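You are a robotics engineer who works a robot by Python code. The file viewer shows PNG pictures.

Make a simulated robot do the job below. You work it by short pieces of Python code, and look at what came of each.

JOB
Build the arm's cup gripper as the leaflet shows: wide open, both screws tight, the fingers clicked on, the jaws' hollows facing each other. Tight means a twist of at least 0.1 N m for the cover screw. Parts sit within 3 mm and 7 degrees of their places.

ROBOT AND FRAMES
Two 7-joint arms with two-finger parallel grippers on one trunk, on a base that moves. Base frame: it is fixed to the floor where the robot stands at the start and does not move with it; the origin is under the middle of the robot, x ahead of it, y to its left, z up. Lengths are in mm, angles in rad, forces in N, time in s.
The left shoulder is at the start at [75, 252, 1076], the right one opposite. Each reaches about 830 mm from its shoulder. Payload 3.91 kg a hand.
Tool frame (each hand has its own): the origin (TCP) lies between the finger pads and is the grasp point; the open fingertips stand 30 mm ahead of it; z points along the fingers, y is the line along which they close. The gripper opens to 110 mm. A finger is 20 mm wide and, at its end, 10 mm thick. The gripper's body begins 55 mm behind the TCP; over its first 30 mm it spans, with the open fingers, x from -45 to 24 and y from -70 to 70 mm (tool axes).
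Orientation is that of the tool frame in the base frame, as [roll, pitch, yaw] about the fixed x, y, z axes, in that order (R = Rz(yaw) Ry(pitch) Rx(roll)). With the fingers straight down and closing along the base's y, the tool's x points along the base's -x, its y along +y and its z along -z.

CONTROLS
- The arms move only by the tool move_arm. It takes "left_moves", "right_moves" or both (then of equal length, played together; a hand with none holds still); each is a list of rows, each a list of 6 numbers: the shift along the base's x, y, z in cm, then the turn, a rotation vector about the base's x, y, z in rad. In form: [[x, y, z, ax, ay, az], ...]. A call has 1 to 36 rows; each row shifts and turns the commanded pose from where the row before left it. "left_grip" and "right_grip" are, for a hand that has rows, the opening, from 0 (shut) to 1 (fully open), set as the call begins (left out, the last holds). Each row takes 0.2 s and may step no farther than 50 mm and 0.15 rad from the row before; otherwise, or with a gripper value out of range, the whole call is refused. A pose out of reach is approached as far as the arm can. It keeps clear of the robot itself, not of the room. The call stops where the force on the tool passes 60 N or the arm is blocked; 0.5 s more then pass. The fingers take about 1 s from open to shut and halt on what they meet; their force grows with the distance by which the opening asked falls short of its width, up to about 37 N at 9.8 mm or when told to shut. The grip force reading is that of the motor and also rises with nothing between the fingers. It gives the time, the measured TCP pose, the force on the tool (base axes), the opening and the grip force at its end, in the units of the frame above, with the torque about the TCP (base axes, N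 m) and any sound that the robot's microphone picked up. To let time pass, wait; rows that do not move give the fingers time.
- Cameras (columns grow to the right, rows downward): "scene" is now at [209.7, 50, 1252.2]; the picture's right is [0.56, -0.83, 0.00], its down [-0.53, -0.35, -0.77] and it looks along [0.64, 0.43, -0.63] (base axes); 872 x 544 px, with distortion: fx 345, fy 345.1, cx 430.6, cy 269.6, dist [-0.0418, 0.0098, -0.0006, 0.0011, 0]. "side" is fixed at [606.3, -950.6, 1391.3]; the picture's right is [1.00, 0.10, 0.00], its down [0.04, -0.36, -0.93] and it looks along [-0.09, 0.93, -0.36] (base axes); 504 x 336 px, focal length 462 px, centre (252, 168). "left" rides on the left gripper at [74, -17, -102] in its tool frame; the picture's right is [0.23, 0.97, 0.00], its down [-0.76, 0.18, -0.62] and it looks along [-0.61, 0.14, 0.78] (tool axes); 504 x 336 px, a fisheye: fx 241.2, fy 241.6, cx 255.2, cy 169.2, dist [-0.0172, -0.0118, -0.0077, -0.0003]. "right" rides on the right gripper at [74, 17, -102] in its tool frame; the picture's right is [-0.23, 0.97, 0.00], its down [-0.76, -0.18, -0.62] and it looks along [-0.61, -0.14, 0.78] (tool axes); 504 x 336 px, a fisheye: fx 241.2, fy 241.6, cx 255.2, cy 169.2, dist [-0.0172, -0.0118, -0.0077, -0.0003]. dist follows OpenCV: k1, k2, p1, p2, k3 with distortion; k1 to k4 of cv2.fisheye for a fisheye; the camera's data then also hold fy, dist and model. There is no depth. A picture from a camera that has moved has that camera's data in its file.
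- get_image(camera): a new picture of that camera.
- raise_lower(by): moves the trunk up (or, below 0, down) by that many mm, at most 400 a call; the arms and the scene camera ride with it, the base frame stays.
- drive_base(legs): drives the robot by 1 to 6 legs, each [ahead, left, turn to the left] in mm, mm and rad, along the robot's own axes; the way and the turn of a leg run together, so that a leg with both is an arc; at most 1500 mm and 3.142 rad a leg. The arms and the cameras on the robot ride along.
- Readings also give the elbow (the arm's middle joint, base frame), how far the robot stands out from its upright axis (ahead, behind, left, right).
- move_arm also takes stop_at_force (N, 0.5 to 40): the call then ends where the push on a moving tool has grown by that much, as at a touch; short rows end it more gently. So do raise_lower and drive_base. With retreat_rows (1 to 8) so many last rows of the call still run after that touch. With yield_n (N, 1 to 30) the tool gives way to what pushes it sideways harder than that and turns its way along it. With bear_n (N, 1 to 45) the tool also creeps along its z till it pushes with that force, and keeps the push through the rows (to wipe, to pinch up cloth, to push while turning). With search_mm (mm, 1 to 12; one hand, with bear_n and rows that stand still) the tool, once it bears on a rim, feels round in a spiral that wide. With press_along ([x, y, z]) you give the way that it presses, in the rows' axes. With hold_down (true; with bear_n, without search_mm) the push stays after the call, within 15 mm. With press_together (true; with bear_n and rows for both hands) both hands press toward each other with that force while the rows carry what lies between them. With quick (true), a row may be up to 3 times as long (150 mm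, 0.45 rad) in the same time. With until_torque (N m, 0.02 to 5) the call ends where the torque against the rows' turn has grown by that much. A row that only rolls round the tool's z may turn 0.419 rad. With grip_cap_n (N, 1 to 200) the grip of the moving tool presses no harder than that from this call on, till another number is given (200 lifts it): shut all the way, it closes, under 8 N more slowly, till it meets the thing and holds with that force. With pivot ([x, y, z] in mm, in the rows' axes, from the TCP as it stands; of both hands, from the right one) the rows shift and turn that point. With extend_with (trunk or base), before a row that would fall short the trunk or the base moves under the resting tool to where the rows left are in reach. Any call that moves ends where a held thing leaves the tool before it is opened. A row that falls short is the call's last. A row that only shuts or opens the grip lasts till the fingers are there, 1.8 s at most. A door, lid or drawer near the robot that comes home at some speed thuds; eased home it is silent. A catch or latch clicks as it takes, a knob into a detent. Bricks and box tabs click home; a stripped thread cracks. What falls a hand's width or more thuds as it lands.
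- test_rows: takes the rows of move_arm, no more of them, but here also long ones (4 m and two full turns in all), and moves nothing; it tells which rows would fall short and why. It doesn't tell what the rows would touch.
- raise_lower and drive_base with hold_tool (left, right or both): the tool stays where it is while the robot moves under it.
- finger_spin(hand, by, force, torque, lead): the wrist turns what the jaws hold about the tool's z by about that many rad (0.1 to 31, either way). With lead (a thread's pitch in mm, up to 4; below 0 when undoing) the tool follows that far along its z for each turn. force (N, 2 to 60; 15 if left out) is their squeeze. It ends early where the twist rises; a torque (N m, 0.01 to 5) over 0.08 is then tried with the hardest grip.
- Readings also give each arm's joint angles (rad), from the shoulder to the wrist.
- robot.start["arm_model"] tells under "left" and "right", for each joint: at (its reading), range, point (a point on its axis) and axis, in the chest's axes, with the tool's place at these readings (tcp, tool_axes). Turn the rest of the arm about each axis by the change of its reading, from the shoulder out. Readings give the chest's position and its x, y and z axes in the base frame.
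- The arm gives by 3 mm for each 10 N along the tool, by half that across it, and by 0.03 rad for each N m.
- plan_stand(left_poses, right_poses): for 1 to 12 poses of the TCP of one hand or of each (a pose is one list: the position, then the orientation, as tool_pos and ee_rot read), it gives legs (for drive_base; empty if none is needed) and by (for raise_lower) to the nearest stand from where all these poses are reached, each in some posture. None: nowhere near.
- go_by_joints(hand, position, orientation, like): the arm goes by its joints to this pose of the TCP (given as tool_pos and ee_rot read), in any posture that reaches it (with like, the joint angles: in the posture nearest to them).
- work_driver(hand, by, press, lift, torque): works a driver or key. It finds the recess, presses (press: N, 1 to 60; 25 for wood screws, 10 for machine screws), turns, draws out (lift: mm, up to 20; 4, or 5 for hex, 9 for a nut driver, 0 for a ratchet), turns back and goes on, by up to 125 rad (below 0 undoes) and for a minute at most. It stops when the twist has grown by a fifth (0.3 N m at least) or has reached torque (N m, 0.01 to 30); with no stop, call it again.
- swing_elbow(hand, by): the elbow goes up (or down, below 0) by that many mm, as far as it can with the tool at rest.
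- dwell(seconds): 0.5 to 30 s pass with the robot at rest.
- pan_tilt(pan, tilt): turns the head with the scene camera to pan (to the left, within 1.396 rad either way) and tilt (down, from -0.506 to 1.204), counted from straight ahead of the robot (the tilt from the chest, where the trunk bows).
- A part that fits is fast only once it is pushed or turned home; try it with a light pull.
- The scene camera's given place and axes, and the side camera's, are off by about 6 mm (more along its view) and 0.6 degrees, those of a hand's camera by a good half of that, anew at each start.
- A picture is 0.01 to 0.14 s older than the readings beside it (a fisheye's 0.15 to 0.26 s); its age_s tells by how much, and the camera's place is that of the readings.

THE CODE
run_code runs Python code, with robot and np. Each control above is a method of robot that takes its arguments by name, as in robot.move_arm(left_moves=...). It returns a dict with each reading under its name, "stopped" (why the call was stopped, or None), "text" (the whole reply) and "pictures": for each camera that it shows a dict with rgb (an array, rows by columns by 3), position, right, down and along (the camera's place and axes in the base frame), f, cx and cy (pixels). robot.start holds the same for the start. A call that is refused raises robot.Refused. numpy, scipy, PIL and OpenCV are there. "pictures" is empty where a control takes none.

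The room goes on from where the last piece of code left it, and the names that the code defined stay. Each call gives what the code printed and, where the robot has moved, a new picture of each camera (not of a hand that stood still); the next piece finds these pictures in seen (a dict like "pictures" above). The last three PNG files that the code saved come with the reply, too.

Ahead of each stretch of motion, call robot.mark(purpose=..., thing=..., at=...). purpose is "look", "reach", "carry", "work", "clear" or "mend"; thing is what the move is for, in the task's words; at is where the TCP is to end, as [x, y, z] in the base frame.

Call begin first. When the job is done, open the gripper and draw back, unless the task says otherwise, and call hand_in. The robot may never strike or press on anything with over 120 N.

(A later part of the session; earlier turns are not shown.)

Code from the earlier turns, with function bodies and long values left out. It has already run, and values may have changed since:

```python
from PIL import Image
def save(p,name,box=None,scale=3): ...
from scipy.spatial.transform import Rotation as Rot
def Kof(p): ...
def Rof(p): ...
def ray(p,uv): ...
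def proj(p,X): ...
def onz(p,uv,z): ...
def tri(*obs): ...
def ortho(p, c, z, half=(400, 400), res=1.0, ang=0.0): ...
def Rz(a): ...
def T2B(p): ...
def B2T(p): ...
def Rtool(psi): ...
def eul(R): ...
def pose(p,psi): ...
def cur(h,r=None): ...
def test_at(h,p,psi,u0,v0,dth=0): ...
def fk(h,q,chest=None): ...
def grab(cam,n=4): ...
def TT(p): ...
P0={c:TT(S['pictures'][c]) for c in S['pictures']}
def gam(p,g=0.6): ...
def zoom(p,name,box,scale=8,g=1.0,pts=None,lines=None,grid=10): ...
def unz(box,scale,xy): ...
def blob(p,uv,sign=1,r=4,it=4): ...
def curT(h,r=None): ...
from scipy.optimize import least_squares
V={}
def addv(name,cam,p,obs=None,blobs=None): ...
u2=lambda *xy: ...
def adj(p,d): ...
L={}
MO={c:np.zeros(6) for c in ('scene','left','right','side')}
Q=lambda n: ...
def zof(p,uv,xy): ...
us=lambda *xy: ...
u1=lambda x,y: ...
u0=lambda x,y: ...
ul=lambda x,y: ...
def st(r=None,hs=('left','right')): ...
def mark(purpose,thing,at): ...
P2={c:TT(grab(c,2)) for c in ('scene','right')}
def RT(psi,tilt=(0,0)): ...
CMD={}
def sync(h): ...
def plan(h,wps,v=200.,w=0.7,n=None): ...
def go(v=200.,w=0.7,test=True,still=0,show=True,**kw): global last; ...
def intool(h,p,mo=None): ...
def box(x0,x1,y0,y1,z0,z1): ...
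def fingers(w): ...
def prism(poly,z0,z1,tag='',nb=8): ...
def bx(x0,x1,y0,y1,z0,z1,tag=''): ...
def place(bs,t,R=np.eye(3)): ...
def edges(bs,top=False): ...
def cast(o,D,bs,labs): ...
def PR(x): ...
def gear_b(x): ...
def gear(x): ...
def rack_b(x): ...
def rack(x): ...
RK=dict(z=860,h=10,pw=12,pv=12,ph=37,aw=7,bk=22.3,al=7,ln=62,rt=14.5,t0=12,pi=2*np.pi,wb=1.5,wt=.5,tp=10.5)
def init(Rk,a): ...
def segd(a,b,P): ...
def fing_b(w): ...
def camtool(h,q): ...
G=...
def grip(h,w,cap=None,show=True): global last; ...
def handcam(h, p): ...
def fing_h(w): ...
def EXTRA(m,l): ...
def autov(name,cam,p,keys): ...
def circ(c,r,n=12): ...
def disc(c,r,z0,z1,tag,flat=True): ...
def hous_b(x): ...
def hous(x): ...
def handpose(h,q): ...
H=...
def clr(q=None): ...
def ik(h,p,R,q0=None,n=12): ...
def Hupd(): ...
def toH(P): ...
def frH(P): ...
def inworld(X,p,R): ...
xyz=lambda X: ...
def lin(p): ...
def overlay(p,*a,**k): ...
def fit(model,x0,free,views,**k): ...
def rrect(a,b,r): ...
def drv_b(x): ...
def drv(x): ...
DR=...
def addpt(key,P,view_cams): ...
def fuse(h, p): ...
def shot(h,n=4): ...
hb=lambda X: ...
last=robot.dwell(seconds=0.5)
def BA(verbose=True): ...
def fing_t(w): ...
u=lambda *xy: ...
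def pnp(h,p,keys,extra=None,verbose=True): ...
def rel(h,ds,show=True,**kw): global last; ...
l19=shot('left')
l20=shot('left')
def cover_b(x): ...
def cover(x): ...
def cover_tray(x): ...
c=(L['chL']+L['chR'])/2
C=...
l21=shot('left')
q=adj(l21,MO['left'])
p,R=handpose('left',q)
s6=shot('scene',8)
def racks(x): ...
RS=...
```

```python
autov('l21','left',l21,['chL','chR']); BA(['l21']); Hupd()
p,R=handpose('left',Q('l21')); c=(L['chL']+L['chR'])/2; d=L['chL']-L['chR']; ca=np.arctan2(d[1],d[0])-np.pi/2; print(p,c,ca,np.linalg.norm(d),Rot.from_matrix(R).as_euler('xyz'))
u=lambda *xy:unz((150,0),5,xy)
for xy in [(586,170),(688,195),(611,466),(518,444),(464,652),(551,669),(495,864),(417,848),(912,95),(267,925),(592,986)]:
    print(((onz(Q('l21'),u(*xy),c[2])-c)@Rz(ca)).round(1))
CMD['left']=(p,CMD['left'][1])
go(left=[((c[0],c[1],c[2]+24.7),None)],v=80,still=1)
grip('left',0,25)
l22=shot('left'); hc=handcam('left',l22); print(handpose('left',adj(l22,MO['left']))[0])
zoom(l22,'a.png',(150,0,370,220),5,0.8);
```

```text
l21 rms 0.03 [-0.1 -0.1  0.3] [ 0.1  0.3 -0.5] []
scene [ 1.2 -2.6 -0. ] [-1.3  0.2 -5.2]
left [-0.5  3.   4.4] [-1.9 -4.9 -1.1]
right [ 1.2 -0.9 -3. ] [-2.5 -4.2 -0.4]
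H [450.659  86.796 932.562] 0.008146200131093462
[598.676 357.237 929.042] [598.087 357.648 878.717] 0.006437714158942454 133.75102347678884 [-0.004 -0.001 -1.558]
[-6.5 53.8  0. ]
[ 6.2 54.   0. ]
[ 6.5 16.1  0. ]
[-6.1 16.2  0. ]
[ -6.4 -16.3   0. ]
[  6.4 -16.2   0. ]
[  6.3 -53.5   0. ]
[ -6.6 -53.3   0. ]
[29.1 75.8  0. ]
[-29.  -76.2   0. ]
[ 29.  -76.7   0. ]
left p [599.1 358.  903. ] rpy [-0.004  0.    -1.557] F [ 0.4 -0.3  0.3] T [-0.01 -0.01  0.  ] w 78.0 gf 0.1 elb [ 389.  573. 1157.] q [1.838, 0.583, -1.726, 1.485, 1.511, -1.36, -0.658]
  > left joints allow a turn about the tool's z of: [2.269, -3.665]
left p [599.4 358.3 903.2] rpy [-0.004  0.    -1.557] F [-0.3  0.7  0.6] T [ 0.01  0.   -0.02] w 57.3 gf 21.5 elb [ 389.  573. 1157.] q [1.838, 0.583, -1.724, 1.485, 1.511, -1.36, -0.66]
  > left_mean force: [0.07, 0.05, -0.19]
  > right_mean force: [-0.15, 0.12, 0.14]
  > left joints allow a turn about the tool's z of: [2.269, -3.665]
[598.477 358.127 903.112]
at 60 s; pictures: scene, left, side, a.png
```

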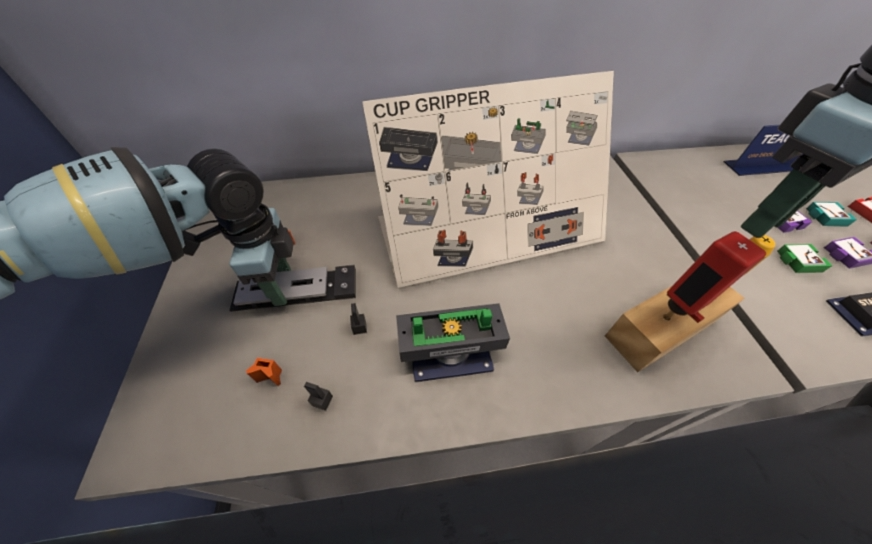

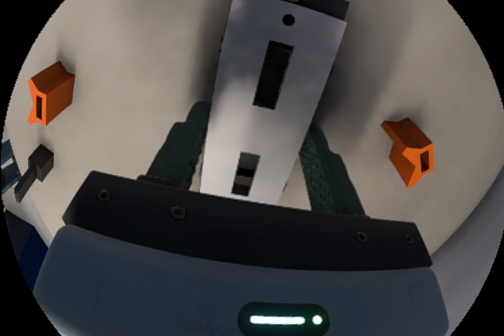

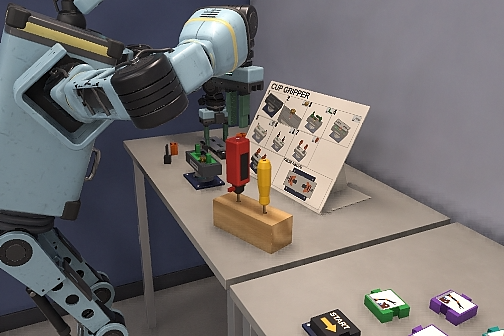

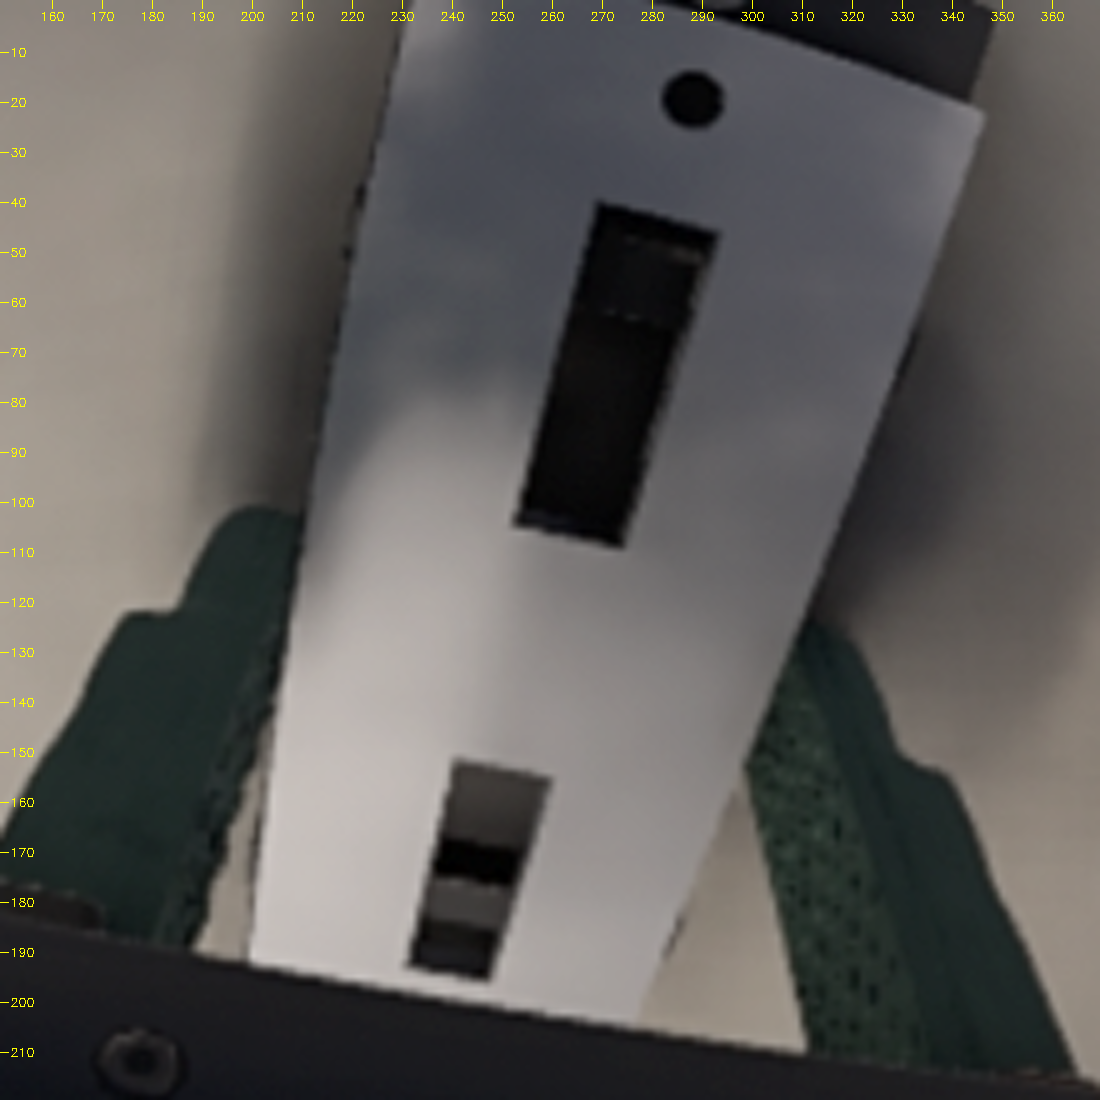

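```python
CP=np.array([(-6.4,53.8,0),(6.4,53.8,0),(6.4,16.2,0),(-6.4,16.2,0),(-6.4,-16.2,0),(6.4,-16.2,0),(6.4,-53.8,0),(-6.4,-53.8,0),(29,76,0),(0,66.9,0)])
def posefit(q,P,uv,x0,free,prior=None):
    f=lambda v:np.r_[(proj(q,P@PR({**x0,**dict(zip(free,v))}).T+xyz({**x0,**dict(zip(free,v))}))-uv).ravel(),[(v[free.index(k)]-m)/s*0.3 for k,(m,s) in (prior or {}).items()]]
    s=least_squares(f,[x0.get(k,0) for k in free]); X={**x0,**dict(zip(free,s.x))}
    print('rms %.2f'%np.sqrt(np.mean(s.fun**2)),{k:round(float(X[k]),3) for k in free}); return X
uvc=np.array([u(*xy) for xy in [(597,201),(721,233),(623,549),(513,524),(454,758),(553,778),(491,982),(406,966),(985,116),(692,99)]])
C.update(W=29,L=76,sw=6.4,s0=16.2,s1=53.8,t=5)
CH=posefit(hc,CP,uvc,{**C,'x':0,'y':0,'z':-24.5,'a':np.pi/2},['x','y','z','a','rx','ry'])
mark('carry','cover',(H['x'],H['y'],962))
go(left=[((594,352,950),None),((500,170,1015),None),((455,95,1012),None),((H['x'],H['y'],995),H['a']-CH['a'])],v=170,still=2)
l23=shot('left'); q=adj(l23,MO['left']); p,R=handpose('left',q); print(p,B2T(fk('left',last['left_joint angles'])[0]))
zoom(q,'a.png',(150,0,370,220),5,0.7,pts=[L[k] for k in L]+list(CP@PR(inworld(CH,p,R)).T+xyz(inworld(CH,p,R))));
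s7=shot('scene'); zoom(s7,'b.png',(380,270,530,390),8,0.7);
```

```text
rms 0.19 {'x': -0.021, 'y': -0.241, 'z': -24.063, 'a': 1.565, 'rx': 0.016, 'ry': 0.001}
left p [450.9  86.8 996.2] rpy [-0.004  0.    -1.557] F [-0.1 -0.  -1.5] T [-0.    0.01  0.  ] w 57.3 gf 21.2 elb [ 434.  394. 1206.] q [1.981, 0.023, -1.639, 1.648, 1.618, -1.499, 0.047]
  > left_mean force: [0.22, -0.14, -1.27]
  > right_mean force: [-0.33, -0.19, -0.04]
  > left joints allow a turn about the tool's z of: [2.967, -2.967]
[450.685  86.149 995.227] [450.074  86.698 995.566]
at 63 s; pictures: scene, left, side, a.png, b.png
```

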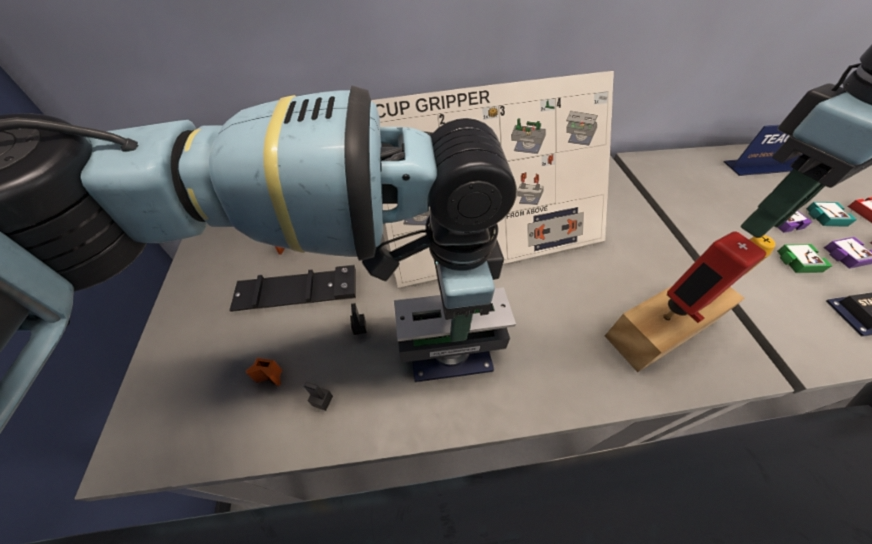

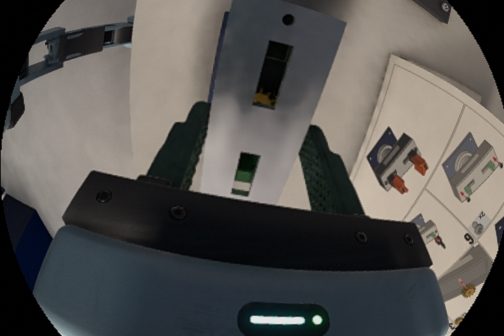

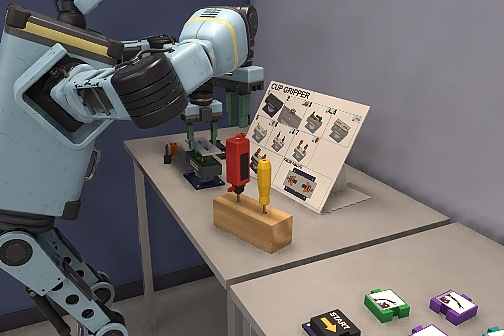

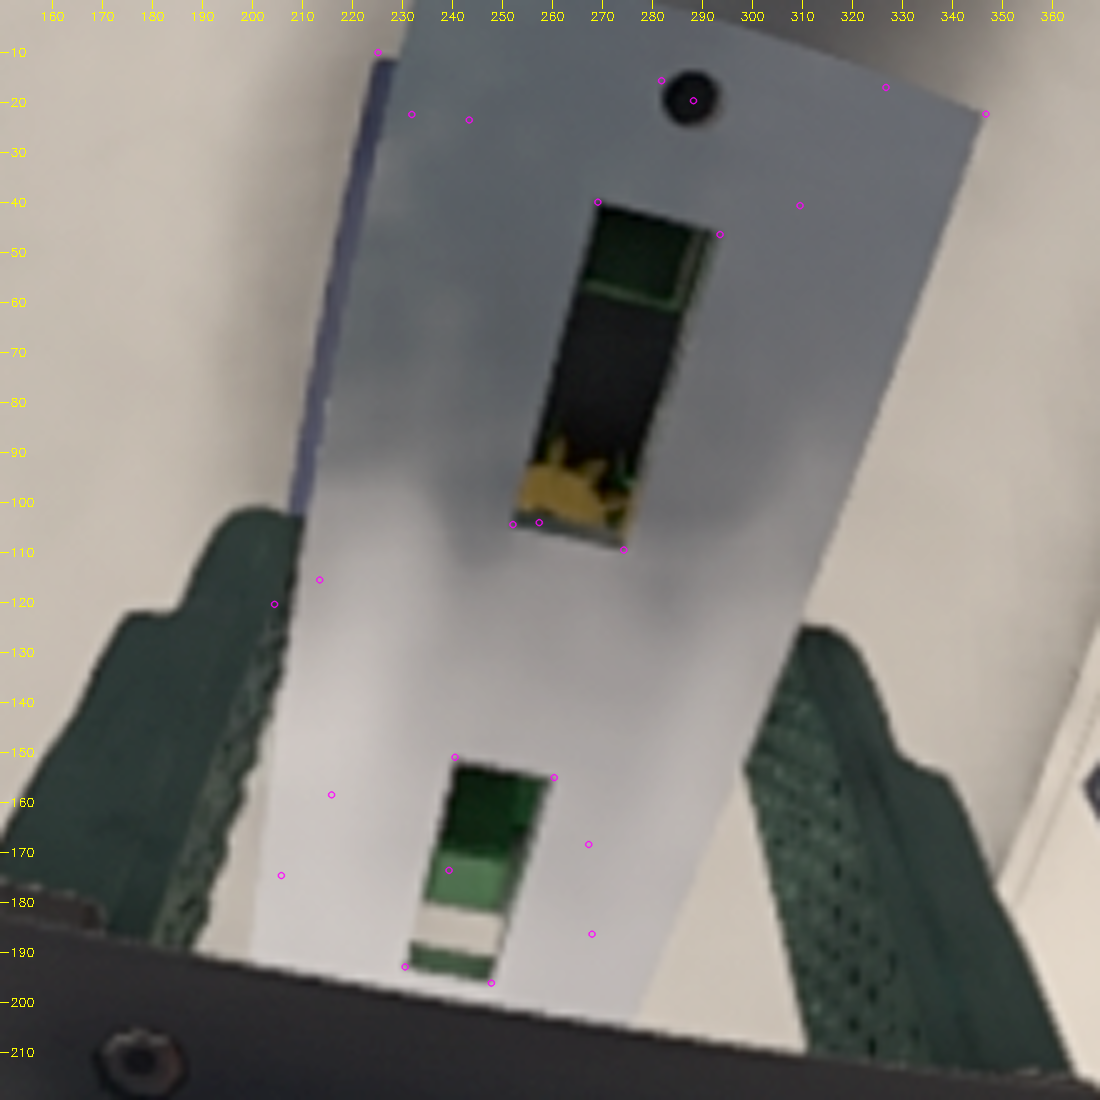

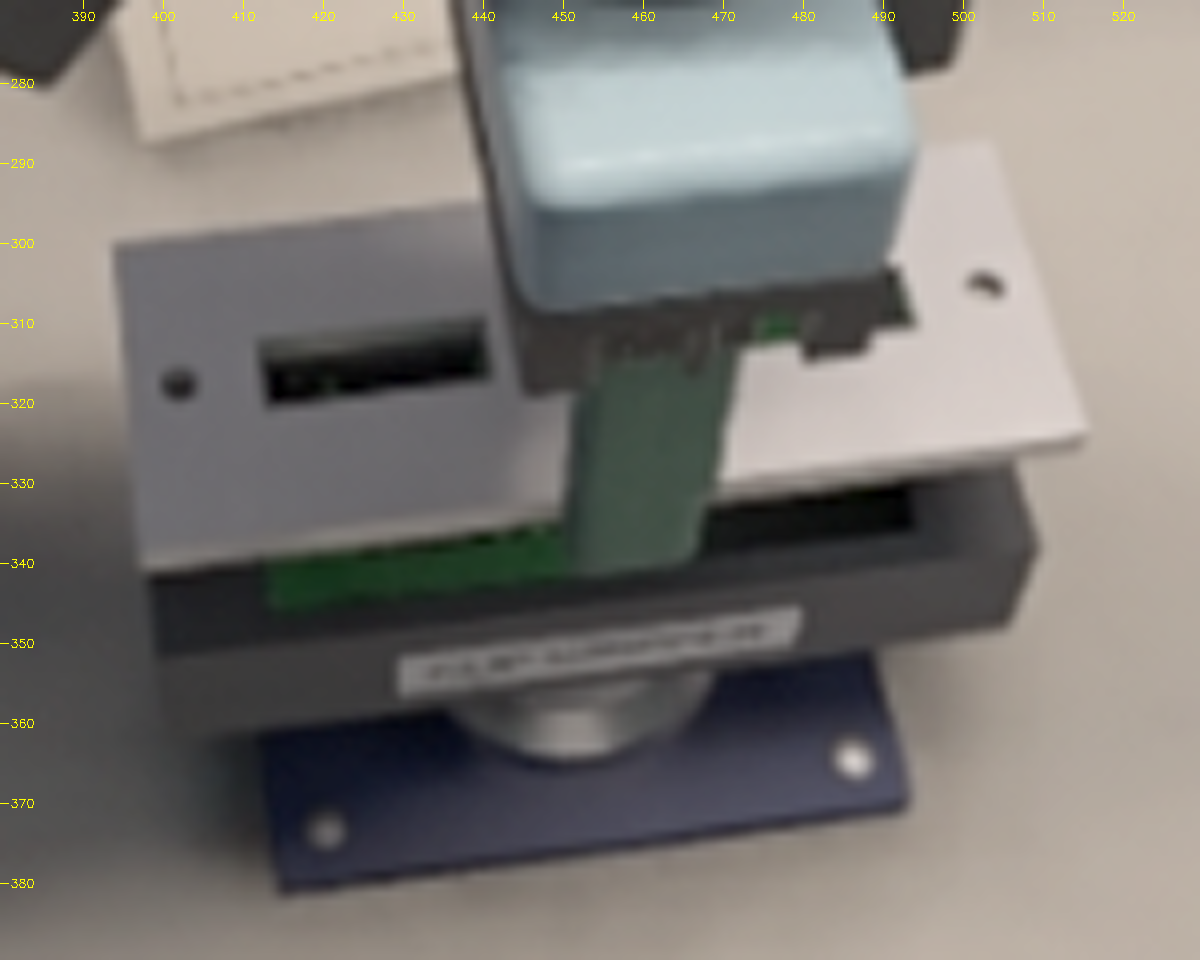

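```python
q7=pnp('scene',s7,['bL','bR','s1','s2','tb'])
u=lambda *xy:unz((380,270),8,xy)
uvs=np.array([blob(q7,u(178,384),-1,3.2),blob(q7,u(985,285),-1,3.2)+[-0.1,0.3],u(113,243),u(993,141),u(1089,430),u(137,553),u(265,407),u(257,341)])
Ps=np.array([(0,66.9,0),(0,-66.9,0),(29,76,0),(29,-76,0),(-29,-76,0),(-29,76,0),(-6.4,53.8,0),(6.4,53.8,0)])
CW=inworld({**CH,'rx':0},p,R); print(toH(xyz(CW)),CW['a']-H['a'])
for qq in (q7,{**Q('s6'),'rgb':s7['rgb']}):
    X=posefit(qq,Ps,uvs,CW,['x','y','a']); print(toH(xyz(X)),X['a']-H['a'])
    X=posefit(qq,Ps,uvs,CW,['x','y','z','a']); print(toH(xyz(X)),X['a']-H['a'])
RS=dict(xa=frH((0,47,0))[0],ya=frH((0,47,0))[1],a_a=H['a']-np.pi/2,xb=frH((0,-47,0))[0],yb=frH((0,-47,0))[1],a_b=H['a']+np.pi/2)
overlay(q,racks(RS)+cover(CW)+gear({**G,'x':H['x'],'y':H['y'],'z':H['z']-1,'a':0.06}),(220,30,300,200),6,0.5,'a.png');
```

```text
pnp [-0.2 -0.1  0.6] max res 17.1
[-0.293 -0.663 38.602] 0.0004729624614559346
rms 0.19 {'x': 451.032, 'y': 86.826, 'a': 0.012}
[ 0.373  0.027 38.602] 0.004185420853019593
rms 0.16 {'x': 450.502, 'y': 86.93, 'z': 972.107, 'a': 0.013}
[-0.156  0.136 39.544] 0.0044561849357848005
rms 0.18 {'x': 451.056, 'y': 86.368, 'a': 0.01}
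[ 0.393 -0.431 38.602] 0.0018697178042652272
rms 0.16 {'x': 450.558, 'y': 86.467, 'z': 972.047, 'a': 0.01}
[-0.104 -0.329 39.485] 0.002122907325369041
at 63 s; pictures: a.png
```

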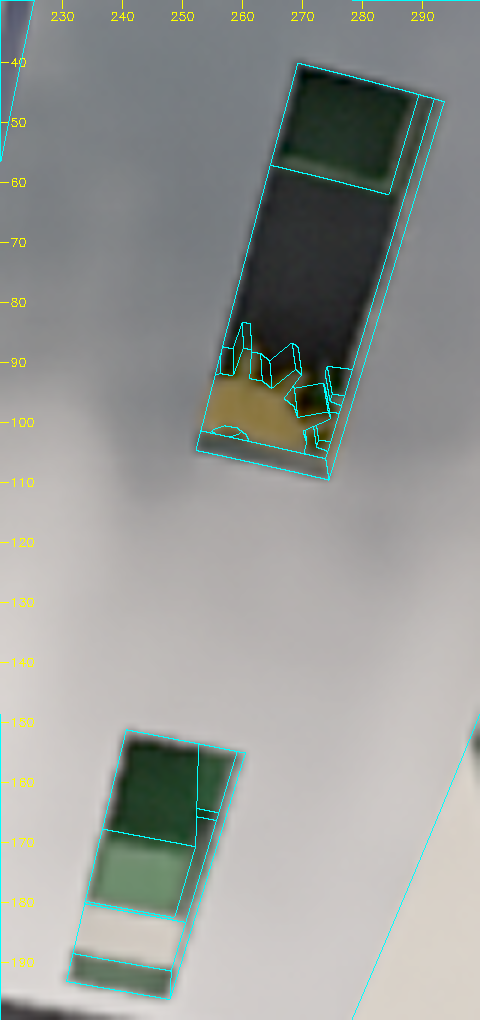

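```python
CMD['left']=(np.array([450.6,86.4,995.6]),CMD['left'][1])
go(left=[((450.7,86.8,988),None),((450.7,86.8,959.5),None)],v=20,stop_at_force=6)
l24=shot('left'); q=adj(l24,MO['left']); p,R=handpose('left',q); print(p,B2T(fk('left',last['left_joint angles'])[0]))
zoom(q,'a.png',(150,0,370,220),5,0.5,pts=[L[k] for k in L]);
s8=shot('scene',6); zoom(s8,'b.png',(380,280,530,390),8,0.6);
```

```text
STOPPED: stopped in row 11 (left hand): the force on the tool changed by as much as was asked; the commanded pose now lies on the row's line, as far along as the tool got
left p [450.6  86.4 964.2] rpy [-0.002  0.    -1.557] F [0.4 0.1 0.8] T [ 0.03 -0.04  0.02] w 57.3 gf 21.6 elb [ 434.  391. 1193.] q [1.941, 0.019, -1.691, 1.644, 1.571, -1.45, 0.051]
  > left joints allow a turn about the tool's z of: [2.967, -2.967]
  > stopped in row 11 (left hand): the force on the tool changed by as much as was asked; the commanded pose now lies on the row's line, as far along as the tool got
[450.608  87.124 964.019] [450.179  87.121 964.365]
at 65 s; pictures: scene, left, side, a.png, b.png
```

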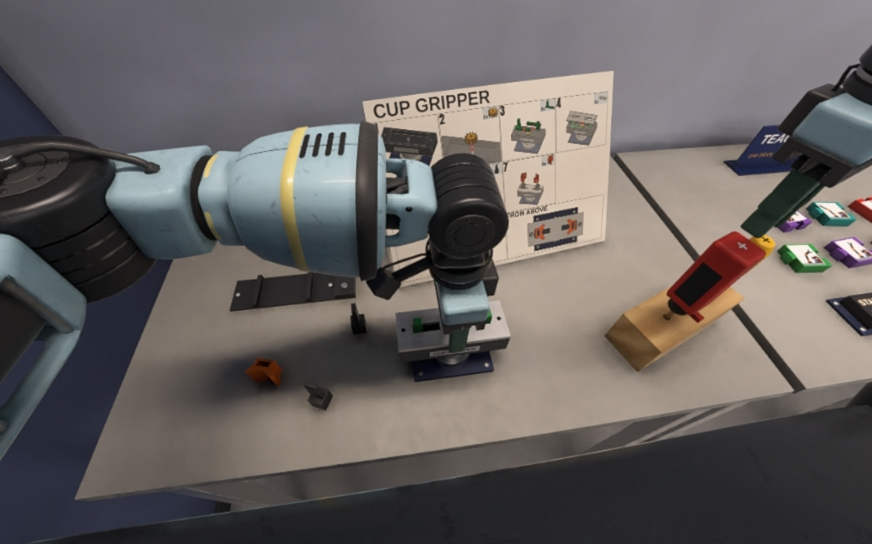

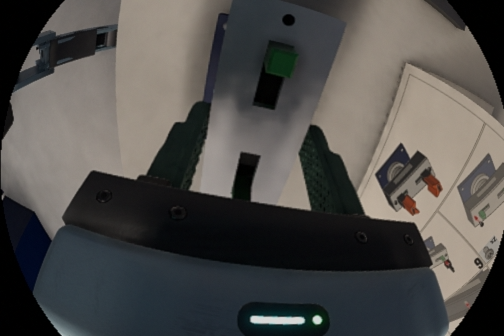

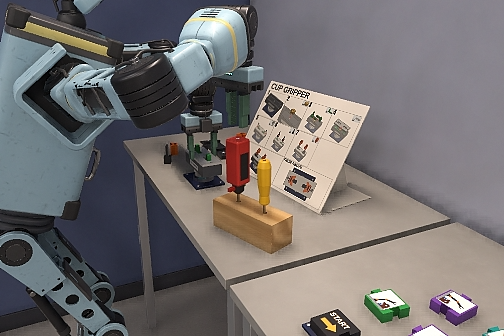

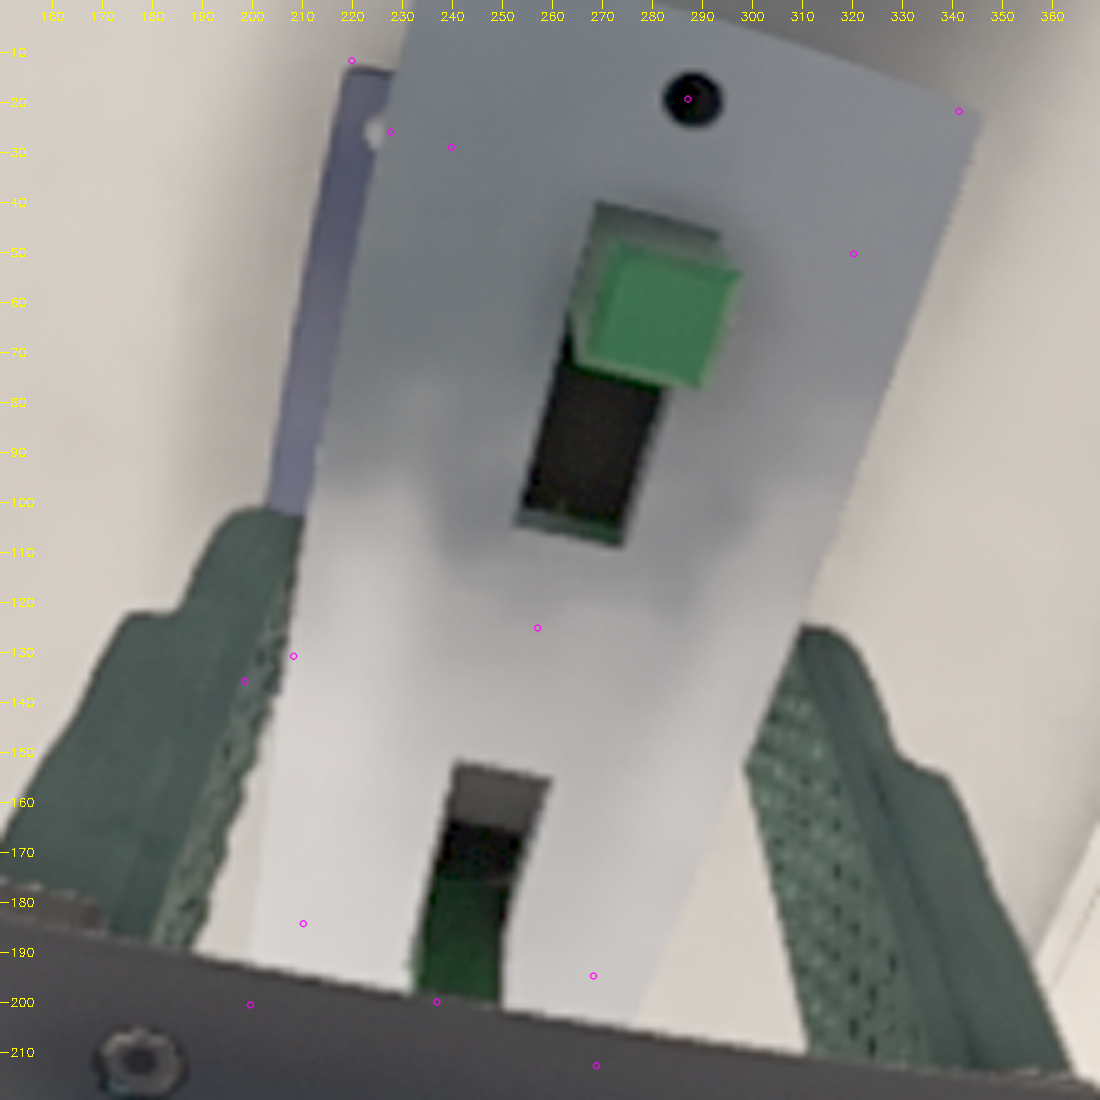

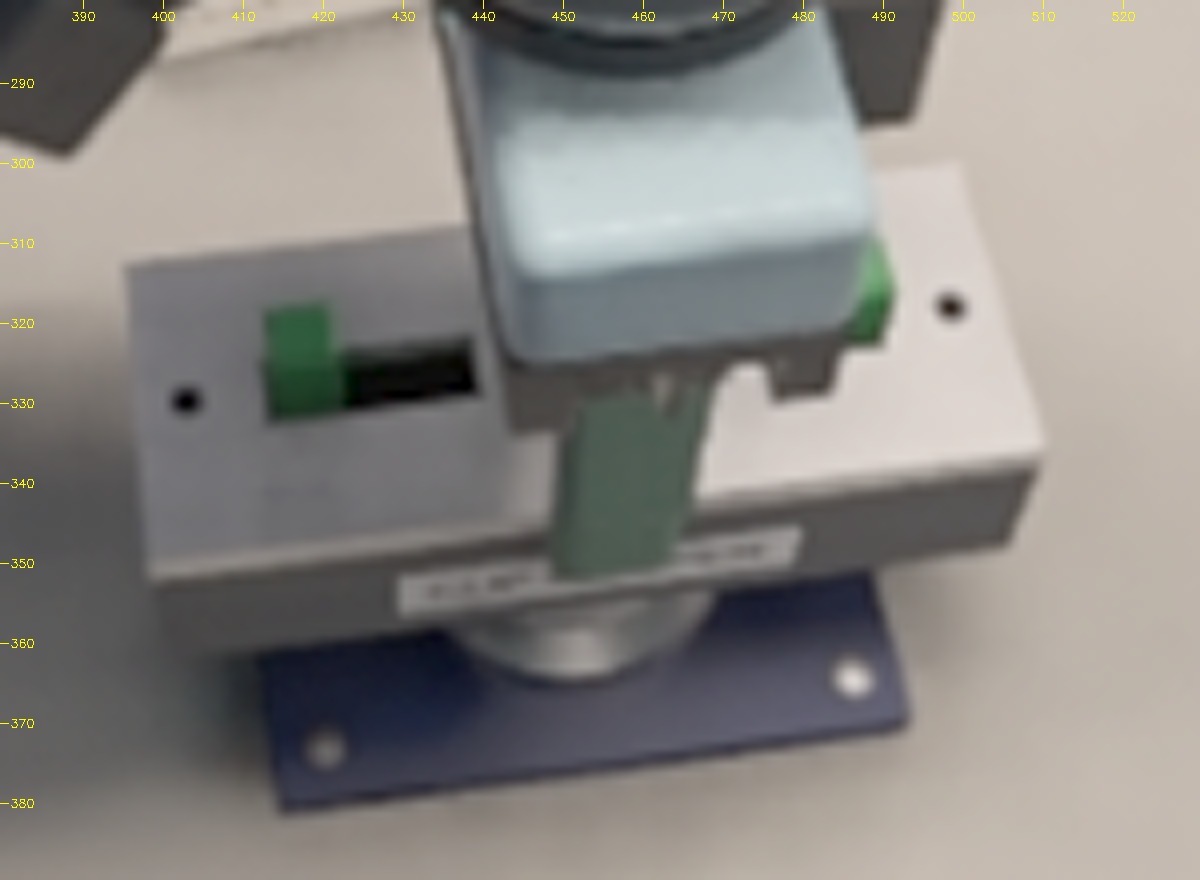

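```python
q8={**Q('s6'),'rgb':s8['rgb']}
for k in ('bL','bR'): print(k,blob(q8,proj(q8,L[k]),1,4)-V['s6']['obs'][k][0])
u=lambda *xy:unz((380,280),8,xy)
uvs=np.array([blob(q8,u(186,400),-1,3.2),blob(q8,u(951,306),-1,3.2),u(123,264),u(961,161),u(1047,443),u(146,563)])
for z in (5,6,7):
    X=posefit(q8,Ps[:6],uvs,{**CW,'z':H['z']+z},['x','y','a']); print(toH(xyz(X)),X['a']-H['a'])
l24=shot('left',10)
im=l24['rgb'][8:32,276:300].astype(float); im=np.clip(im*10,0,255).astype(np.uint8)
save(im,'a.png',None,25)
```

```text
bL [0.282 0.175]
bR [-0.069 -0.133]
rms 0.35 {'x': 451.852, 'y': 86.885, 'a': 0.011}
[1.194 0.079 5.   ] 0.002369960332182744
rms 0.29 {'x': 451.33, 'y': 87.017, 'a': 0.011}
[0.673 0.216 6.   ] 0.002533661760919582
rms 0.24 {'x': 450.808, 'y': 87.149, 'a': 0.011}
[0.151 0.352 7.   ] 0.0026984154058139007
at 65 s; pictures: a.png
```

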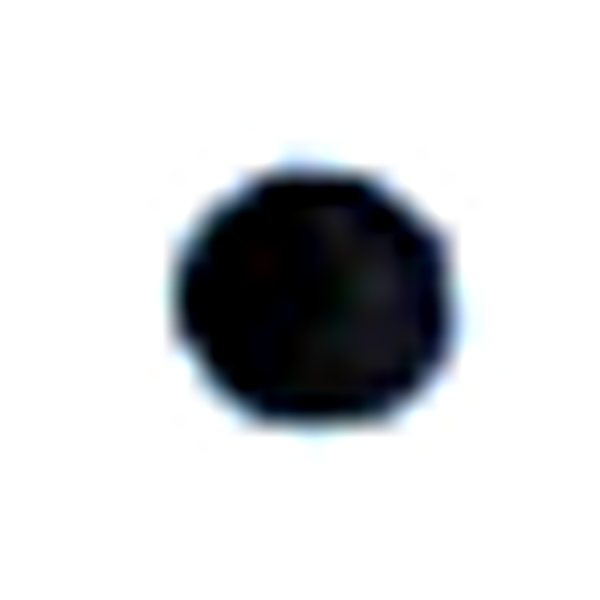

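```python
def camat(h,p,psi,like):
    hc=handcam(h,like); q=dict(hc); R=Rz(psi)
    q['position']=np.array(p)+R@hc['position']
    for k in ('right','down','along'): q[k]=R@hc[k]
    return q
for pp,psi in [((520,430,1010),-0.3),((520,430,1010),-0.5),((540,430,1030),-0.5),((540,430,1030),-0.7),((500,420,1050),-0.5)]:
    q=camat('left',pp,psi,l24); print(pp,psi,proj(q,[L['s1'],L['s2'],L['s2']+[0,0,30],L['hL']+[0,0,10],L['hR']+[0,0,10],L['hR']+[0,0,35]]).round(0).tolist())
r25=shot('right'); q=adj(r25,MO['right']); pr,Rr=handpose('right',q); print(pr)
def drv_b(x):
    b=prism(rrect(x['da'],x['db'],5),-x['dl'],0,'d')
    return [b]
DR['dl']=114
autov('r25','right',r25,['bR'])
addv('r25','right',r25,None,dict(dtop=((254.5,113),1,9)))
addv('s6','scene',s6,None,dict(dtop=((740,246),1,6)));addv('s0','scene',P0['scene'],None,dict(dtop=((648,268),1,8)));addv('r2','right',P2['right'],None,dict(dtop=((77,107),1,4)))
BA(['r25','s6','s0','r2']); Hupd(); print(L['dtop'])
q=Q('r25'); pr,Rr=handpose('right',q); print(pr,Rot.from_matrix(Rr).as_euler('xyz'))
DR.update(x=L['dtop'][0],y=L['dtop'][1],z=L['dtop'][2],da=21,db=21)
print('hole',tri((Q('s0'),(588.7,379.2)),(Q('s1'),(752.3,297.2)),(Q('s2'),(665,317))))
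overlay(q,drv(DR),(200,30,310,150),8,0.8,'a.png');
```

```text
(520, 430, 1010) -0.3 [[120.0, 145.0], [129.0, 165.0], [120.0, 180.0], [14.0, 92.0], [-11.0, 117.0], [-18.0, 126.0]]
(520, 430, 1010) -0.5 [[138.0, 165.0], [150.0, 184.0], [144.0, 199.0], [24.0, 133.0], [2.0, 159.0], [-5.0, 169.0]]
(540, 430, 1030) -0.5 [[136.0, 145.0], [148.0, 164.0], [141.0, 178.0], [27.0, 112.0], [3.0, 143.0], [-4.0, 152.0]]
(540, 430, 1030) -0.7 [[155.0, 163.0], [170.0, 179.0], [164.0, 194.0], [42.0, 149.0], [23.0, 181.0], [17.0, 191.0]]
(500, 420, 1050) -0.5 [[160.0, 157.0], [170.0, 174.0], [165.0, 188.0], [51.0, 126.0], [20.0, 153.0], [13.0, 162.0]]
[ 425.978 -226.959 1144.857]
blob moved s6 dtop [742.391 245.148] (740, 246)
s0 rms 0.25 [ 0.2  0.1 -0.2] [ 0.3 -0.2 -0.1] []
r2 rms 0.11 [-0.8 -0.  -0.9] [-1.8  1.1  1.5] []
s6 rms 0.05 [-0. -0. -0.] [0.1 0.  0.2] []
r25 rms 0.08 [-0.2  0.  -0.2] [ 0.2  0.3 -0. ] []
scene [ 1.2 -2.3  0.3] [-1.1  0.1 -5. ]
left [-0.4  2.9  4.5] [-2.2 -5.  -0.9]
right [ 1.2 -1.  -3. ] [-2.5 -3.9 -0.1]
H [450.631  86.858 932.484] 0.007922808057394315
[ 424.727 -227.975 1084.978]
[ 425.916 -227.095 1144.995] [-0.002 -0.002  0.357]
hole (array([ 426.1, -228.2,  928.4]), array([0.1, 0.3, 0.2]))
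at 65 s; pictures: a.png
```

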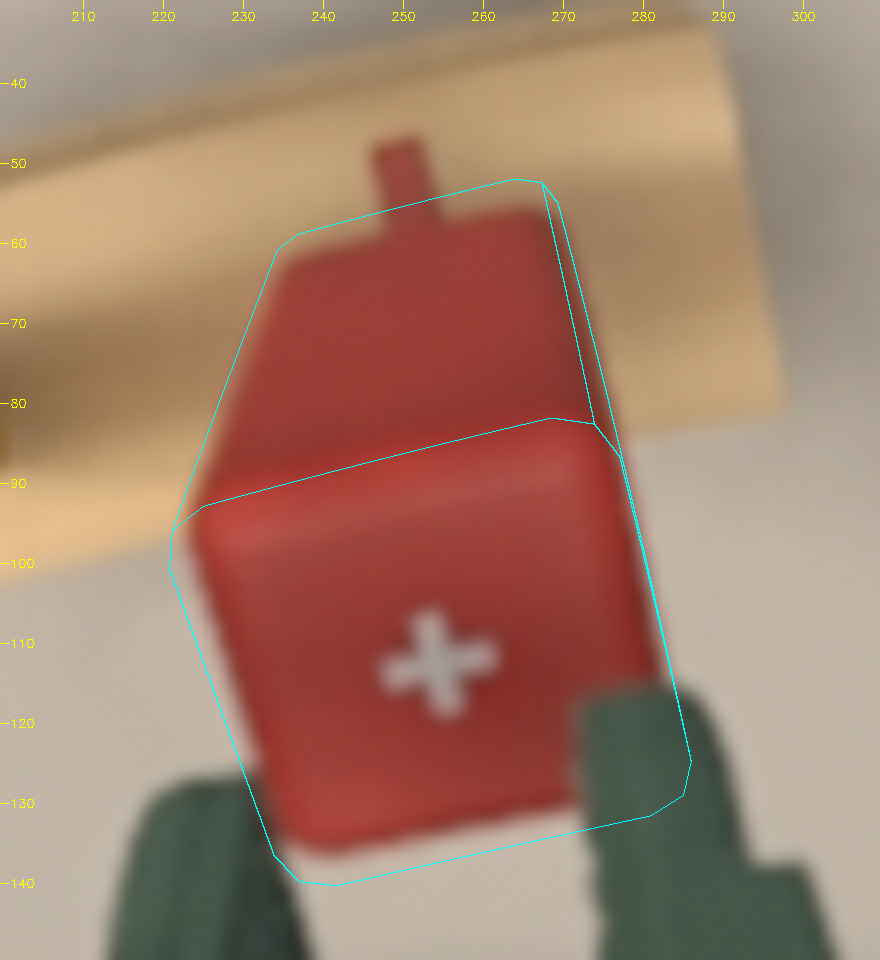

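```python
DR=fit(drv,{**DR,'da':20,'db':20,'z':1083.5,'dl':108},['x','y','a','dl'],[(q,1.2,place(fing_h(24),pr,Rr))],ss=2)
assert abs(DR['a']-0.385)<0.04
mark('clear','cover',(520,430,1040))
CMD['left']=(np.array([450.6,87,964.]),CMD['left'][1])
grip('left',68,show=False)
go(left=[((450.8,87.5,1005),None)],v=120,show=False)
CMD['right']=(pr,CMD['right'][1])
go(left=[((470,200,1040),-1.15),((520,430,1040),-0.45)],lw=28,right=[((425,-228,1122),DR['a'])],rw=60,v=220)
mark('reach','electric screwdriver',(425,-228,1040))
go(right=[((425,-228,1040),None)],v=130,still=1); clr()
grip('right',0,200)
s9=shot('scene',6); zoom(s9,'a.png',(380,280,530,390),8,0.7);
```

```text
rms 12.5 it 6  x=423.77(0.07) y=-227.86(0.06) a=0.390(0.003) dl=98.07(1.18)
left p [ 521.9  428.5 1040.9] rpy [-0.     0.001 -0.442] F [0.1 0.3 0.3] T [ 0.02 -0.01 -0.02] w 28.4 gf 0.1 elb [ 316.  660. 1224.] q [2.073, 0.92, -1.642, 1.887, 1.669, -1.585, 0.506]
right p [ 425.  -227.8 1119.9] rpy [-0.002 -0.003  0.383] F [-0.3  0.2  0.7] T [0.05 0.02 0.01] w 59.6 gf 0.1 elb [ 188. -411. 1239.] q [2.562, 1.384, -1.873, 2.119, -1.306, 1.782, -2.763]
  > left joints allow a turn about the tool's z of: [3.491, -2.443]
  > right joints allow a turn about the tool's z of: [5.76, -0.175]
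right p [ 425.3 -227.5 1038.7] rpy [-0.002 -0.001  0.383] F [-0.3  0.8 -0.5] T [-0.01  0.01 -0.03] w 59.6 gf 0.1 elb [ 186. -417. 1216.] q [2.386, 1.433, -1.939, 2.187, -1.475, 1.602, -2.765]
  > right joints allow a turn about the tool's z of: [5.76, -0.175]
swivel 0 deg axis to red 145 yellow 186
right p [ 425.4 -227.5 1038.7] rpy [-0.003 -0.003  0.383] F [-0.7  0.1  0.8] T [-0.01 -0.02  0.01] w 42.7 gf 36.6 elb [ 186. -417. 1216.] q [2.386, 1.433, -1.939, 2.187, -1.475, 1.602, -2.765]
  > left_mean force: [0.16, 0.14, -0.01]
  > right_mean force: [0.02, 0.22, 0.31]
  > right joints allow a turn about the tool's z of: [5.76, -0.175]
at 72 s; pictures: scene, right, left, side, a.png
```

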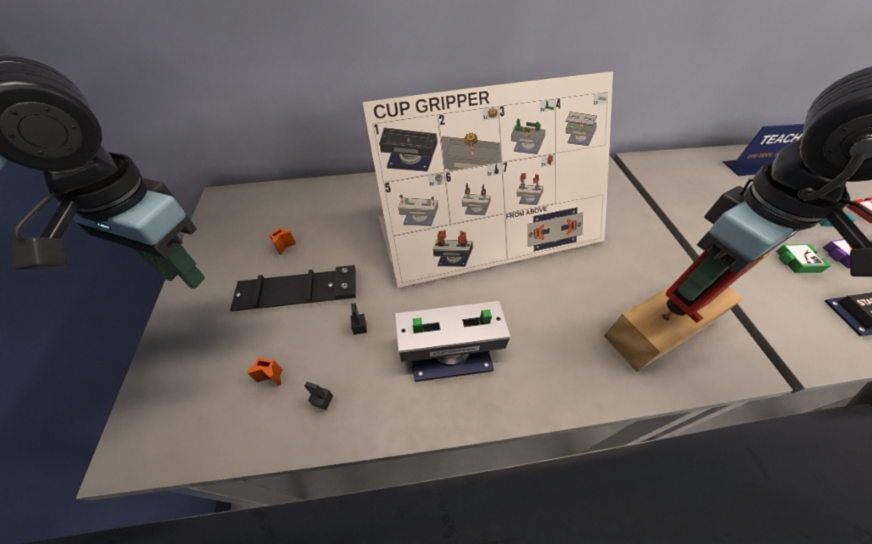

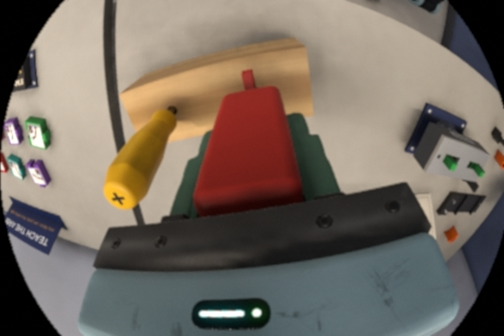

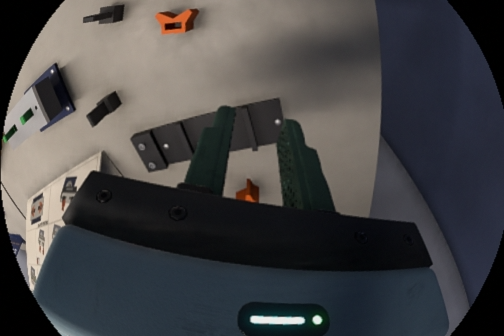

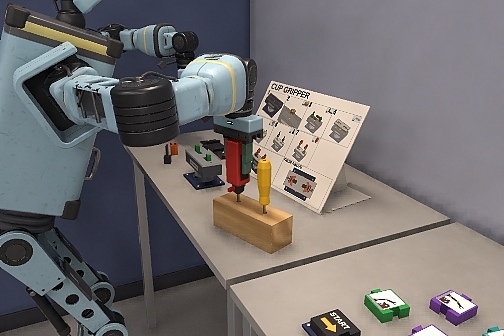

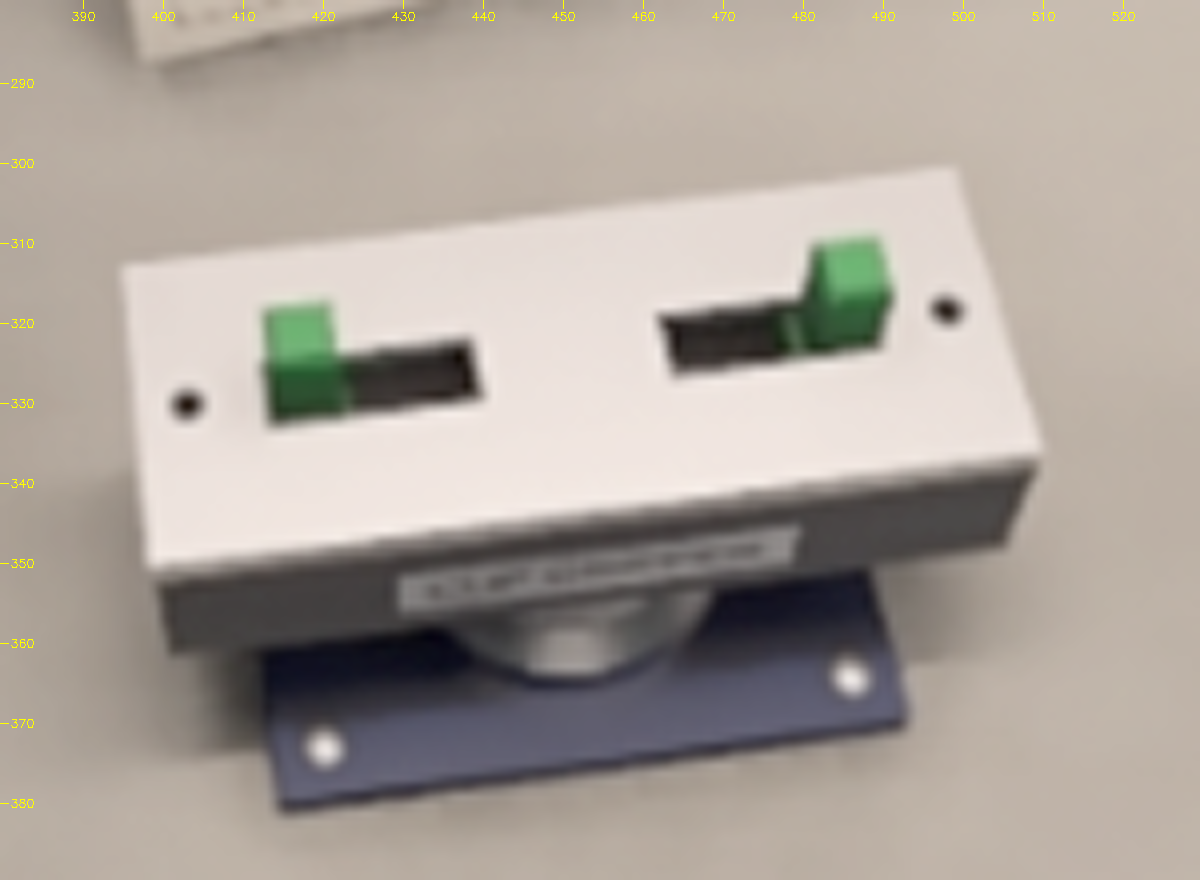

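```python
r26=shot('right'); l26=shot('left',6); DRP=(curT('right'),CMD['right'],last['right_joint angles'])
autov('l26','left',l26,['s1','s2','tb','bL'])
mark('carry','electric screwdriver',(581.5,249.4,1040))
go(right=[((425,-228,1125),None)],v=110,still=1)
s10=shot('scene'); sd10=shot('side'); r27=shot('right')
a=zoom(s10,None,(650,230,760,340),7,0.8); b=zoom(sd10,None,(205,110,275,220),7,0.8)
Image.fromarray(np.hstack([a,b])).save('a.png'); zoom(r27,'b.png',(210,40,290,110),10,0.7);
```

```text
right p [ 425.4 -227.4 1124.7] rpy [-0.003 -0.003  0.383] F [-0.7  0.5 -3.8] T [ 0.    0.   -0.03] w 42.7 gf 36.6 elb [ 189. -412. 1239.] q [2.581, 1.384, -1.873, 2.119, -1.295, 1.792, -2.761]
  > right joints allow a turn about the tool's z of: [5.76, -0.175]
at 73 s; pictures: scene, right, side, a.png, b.png
```

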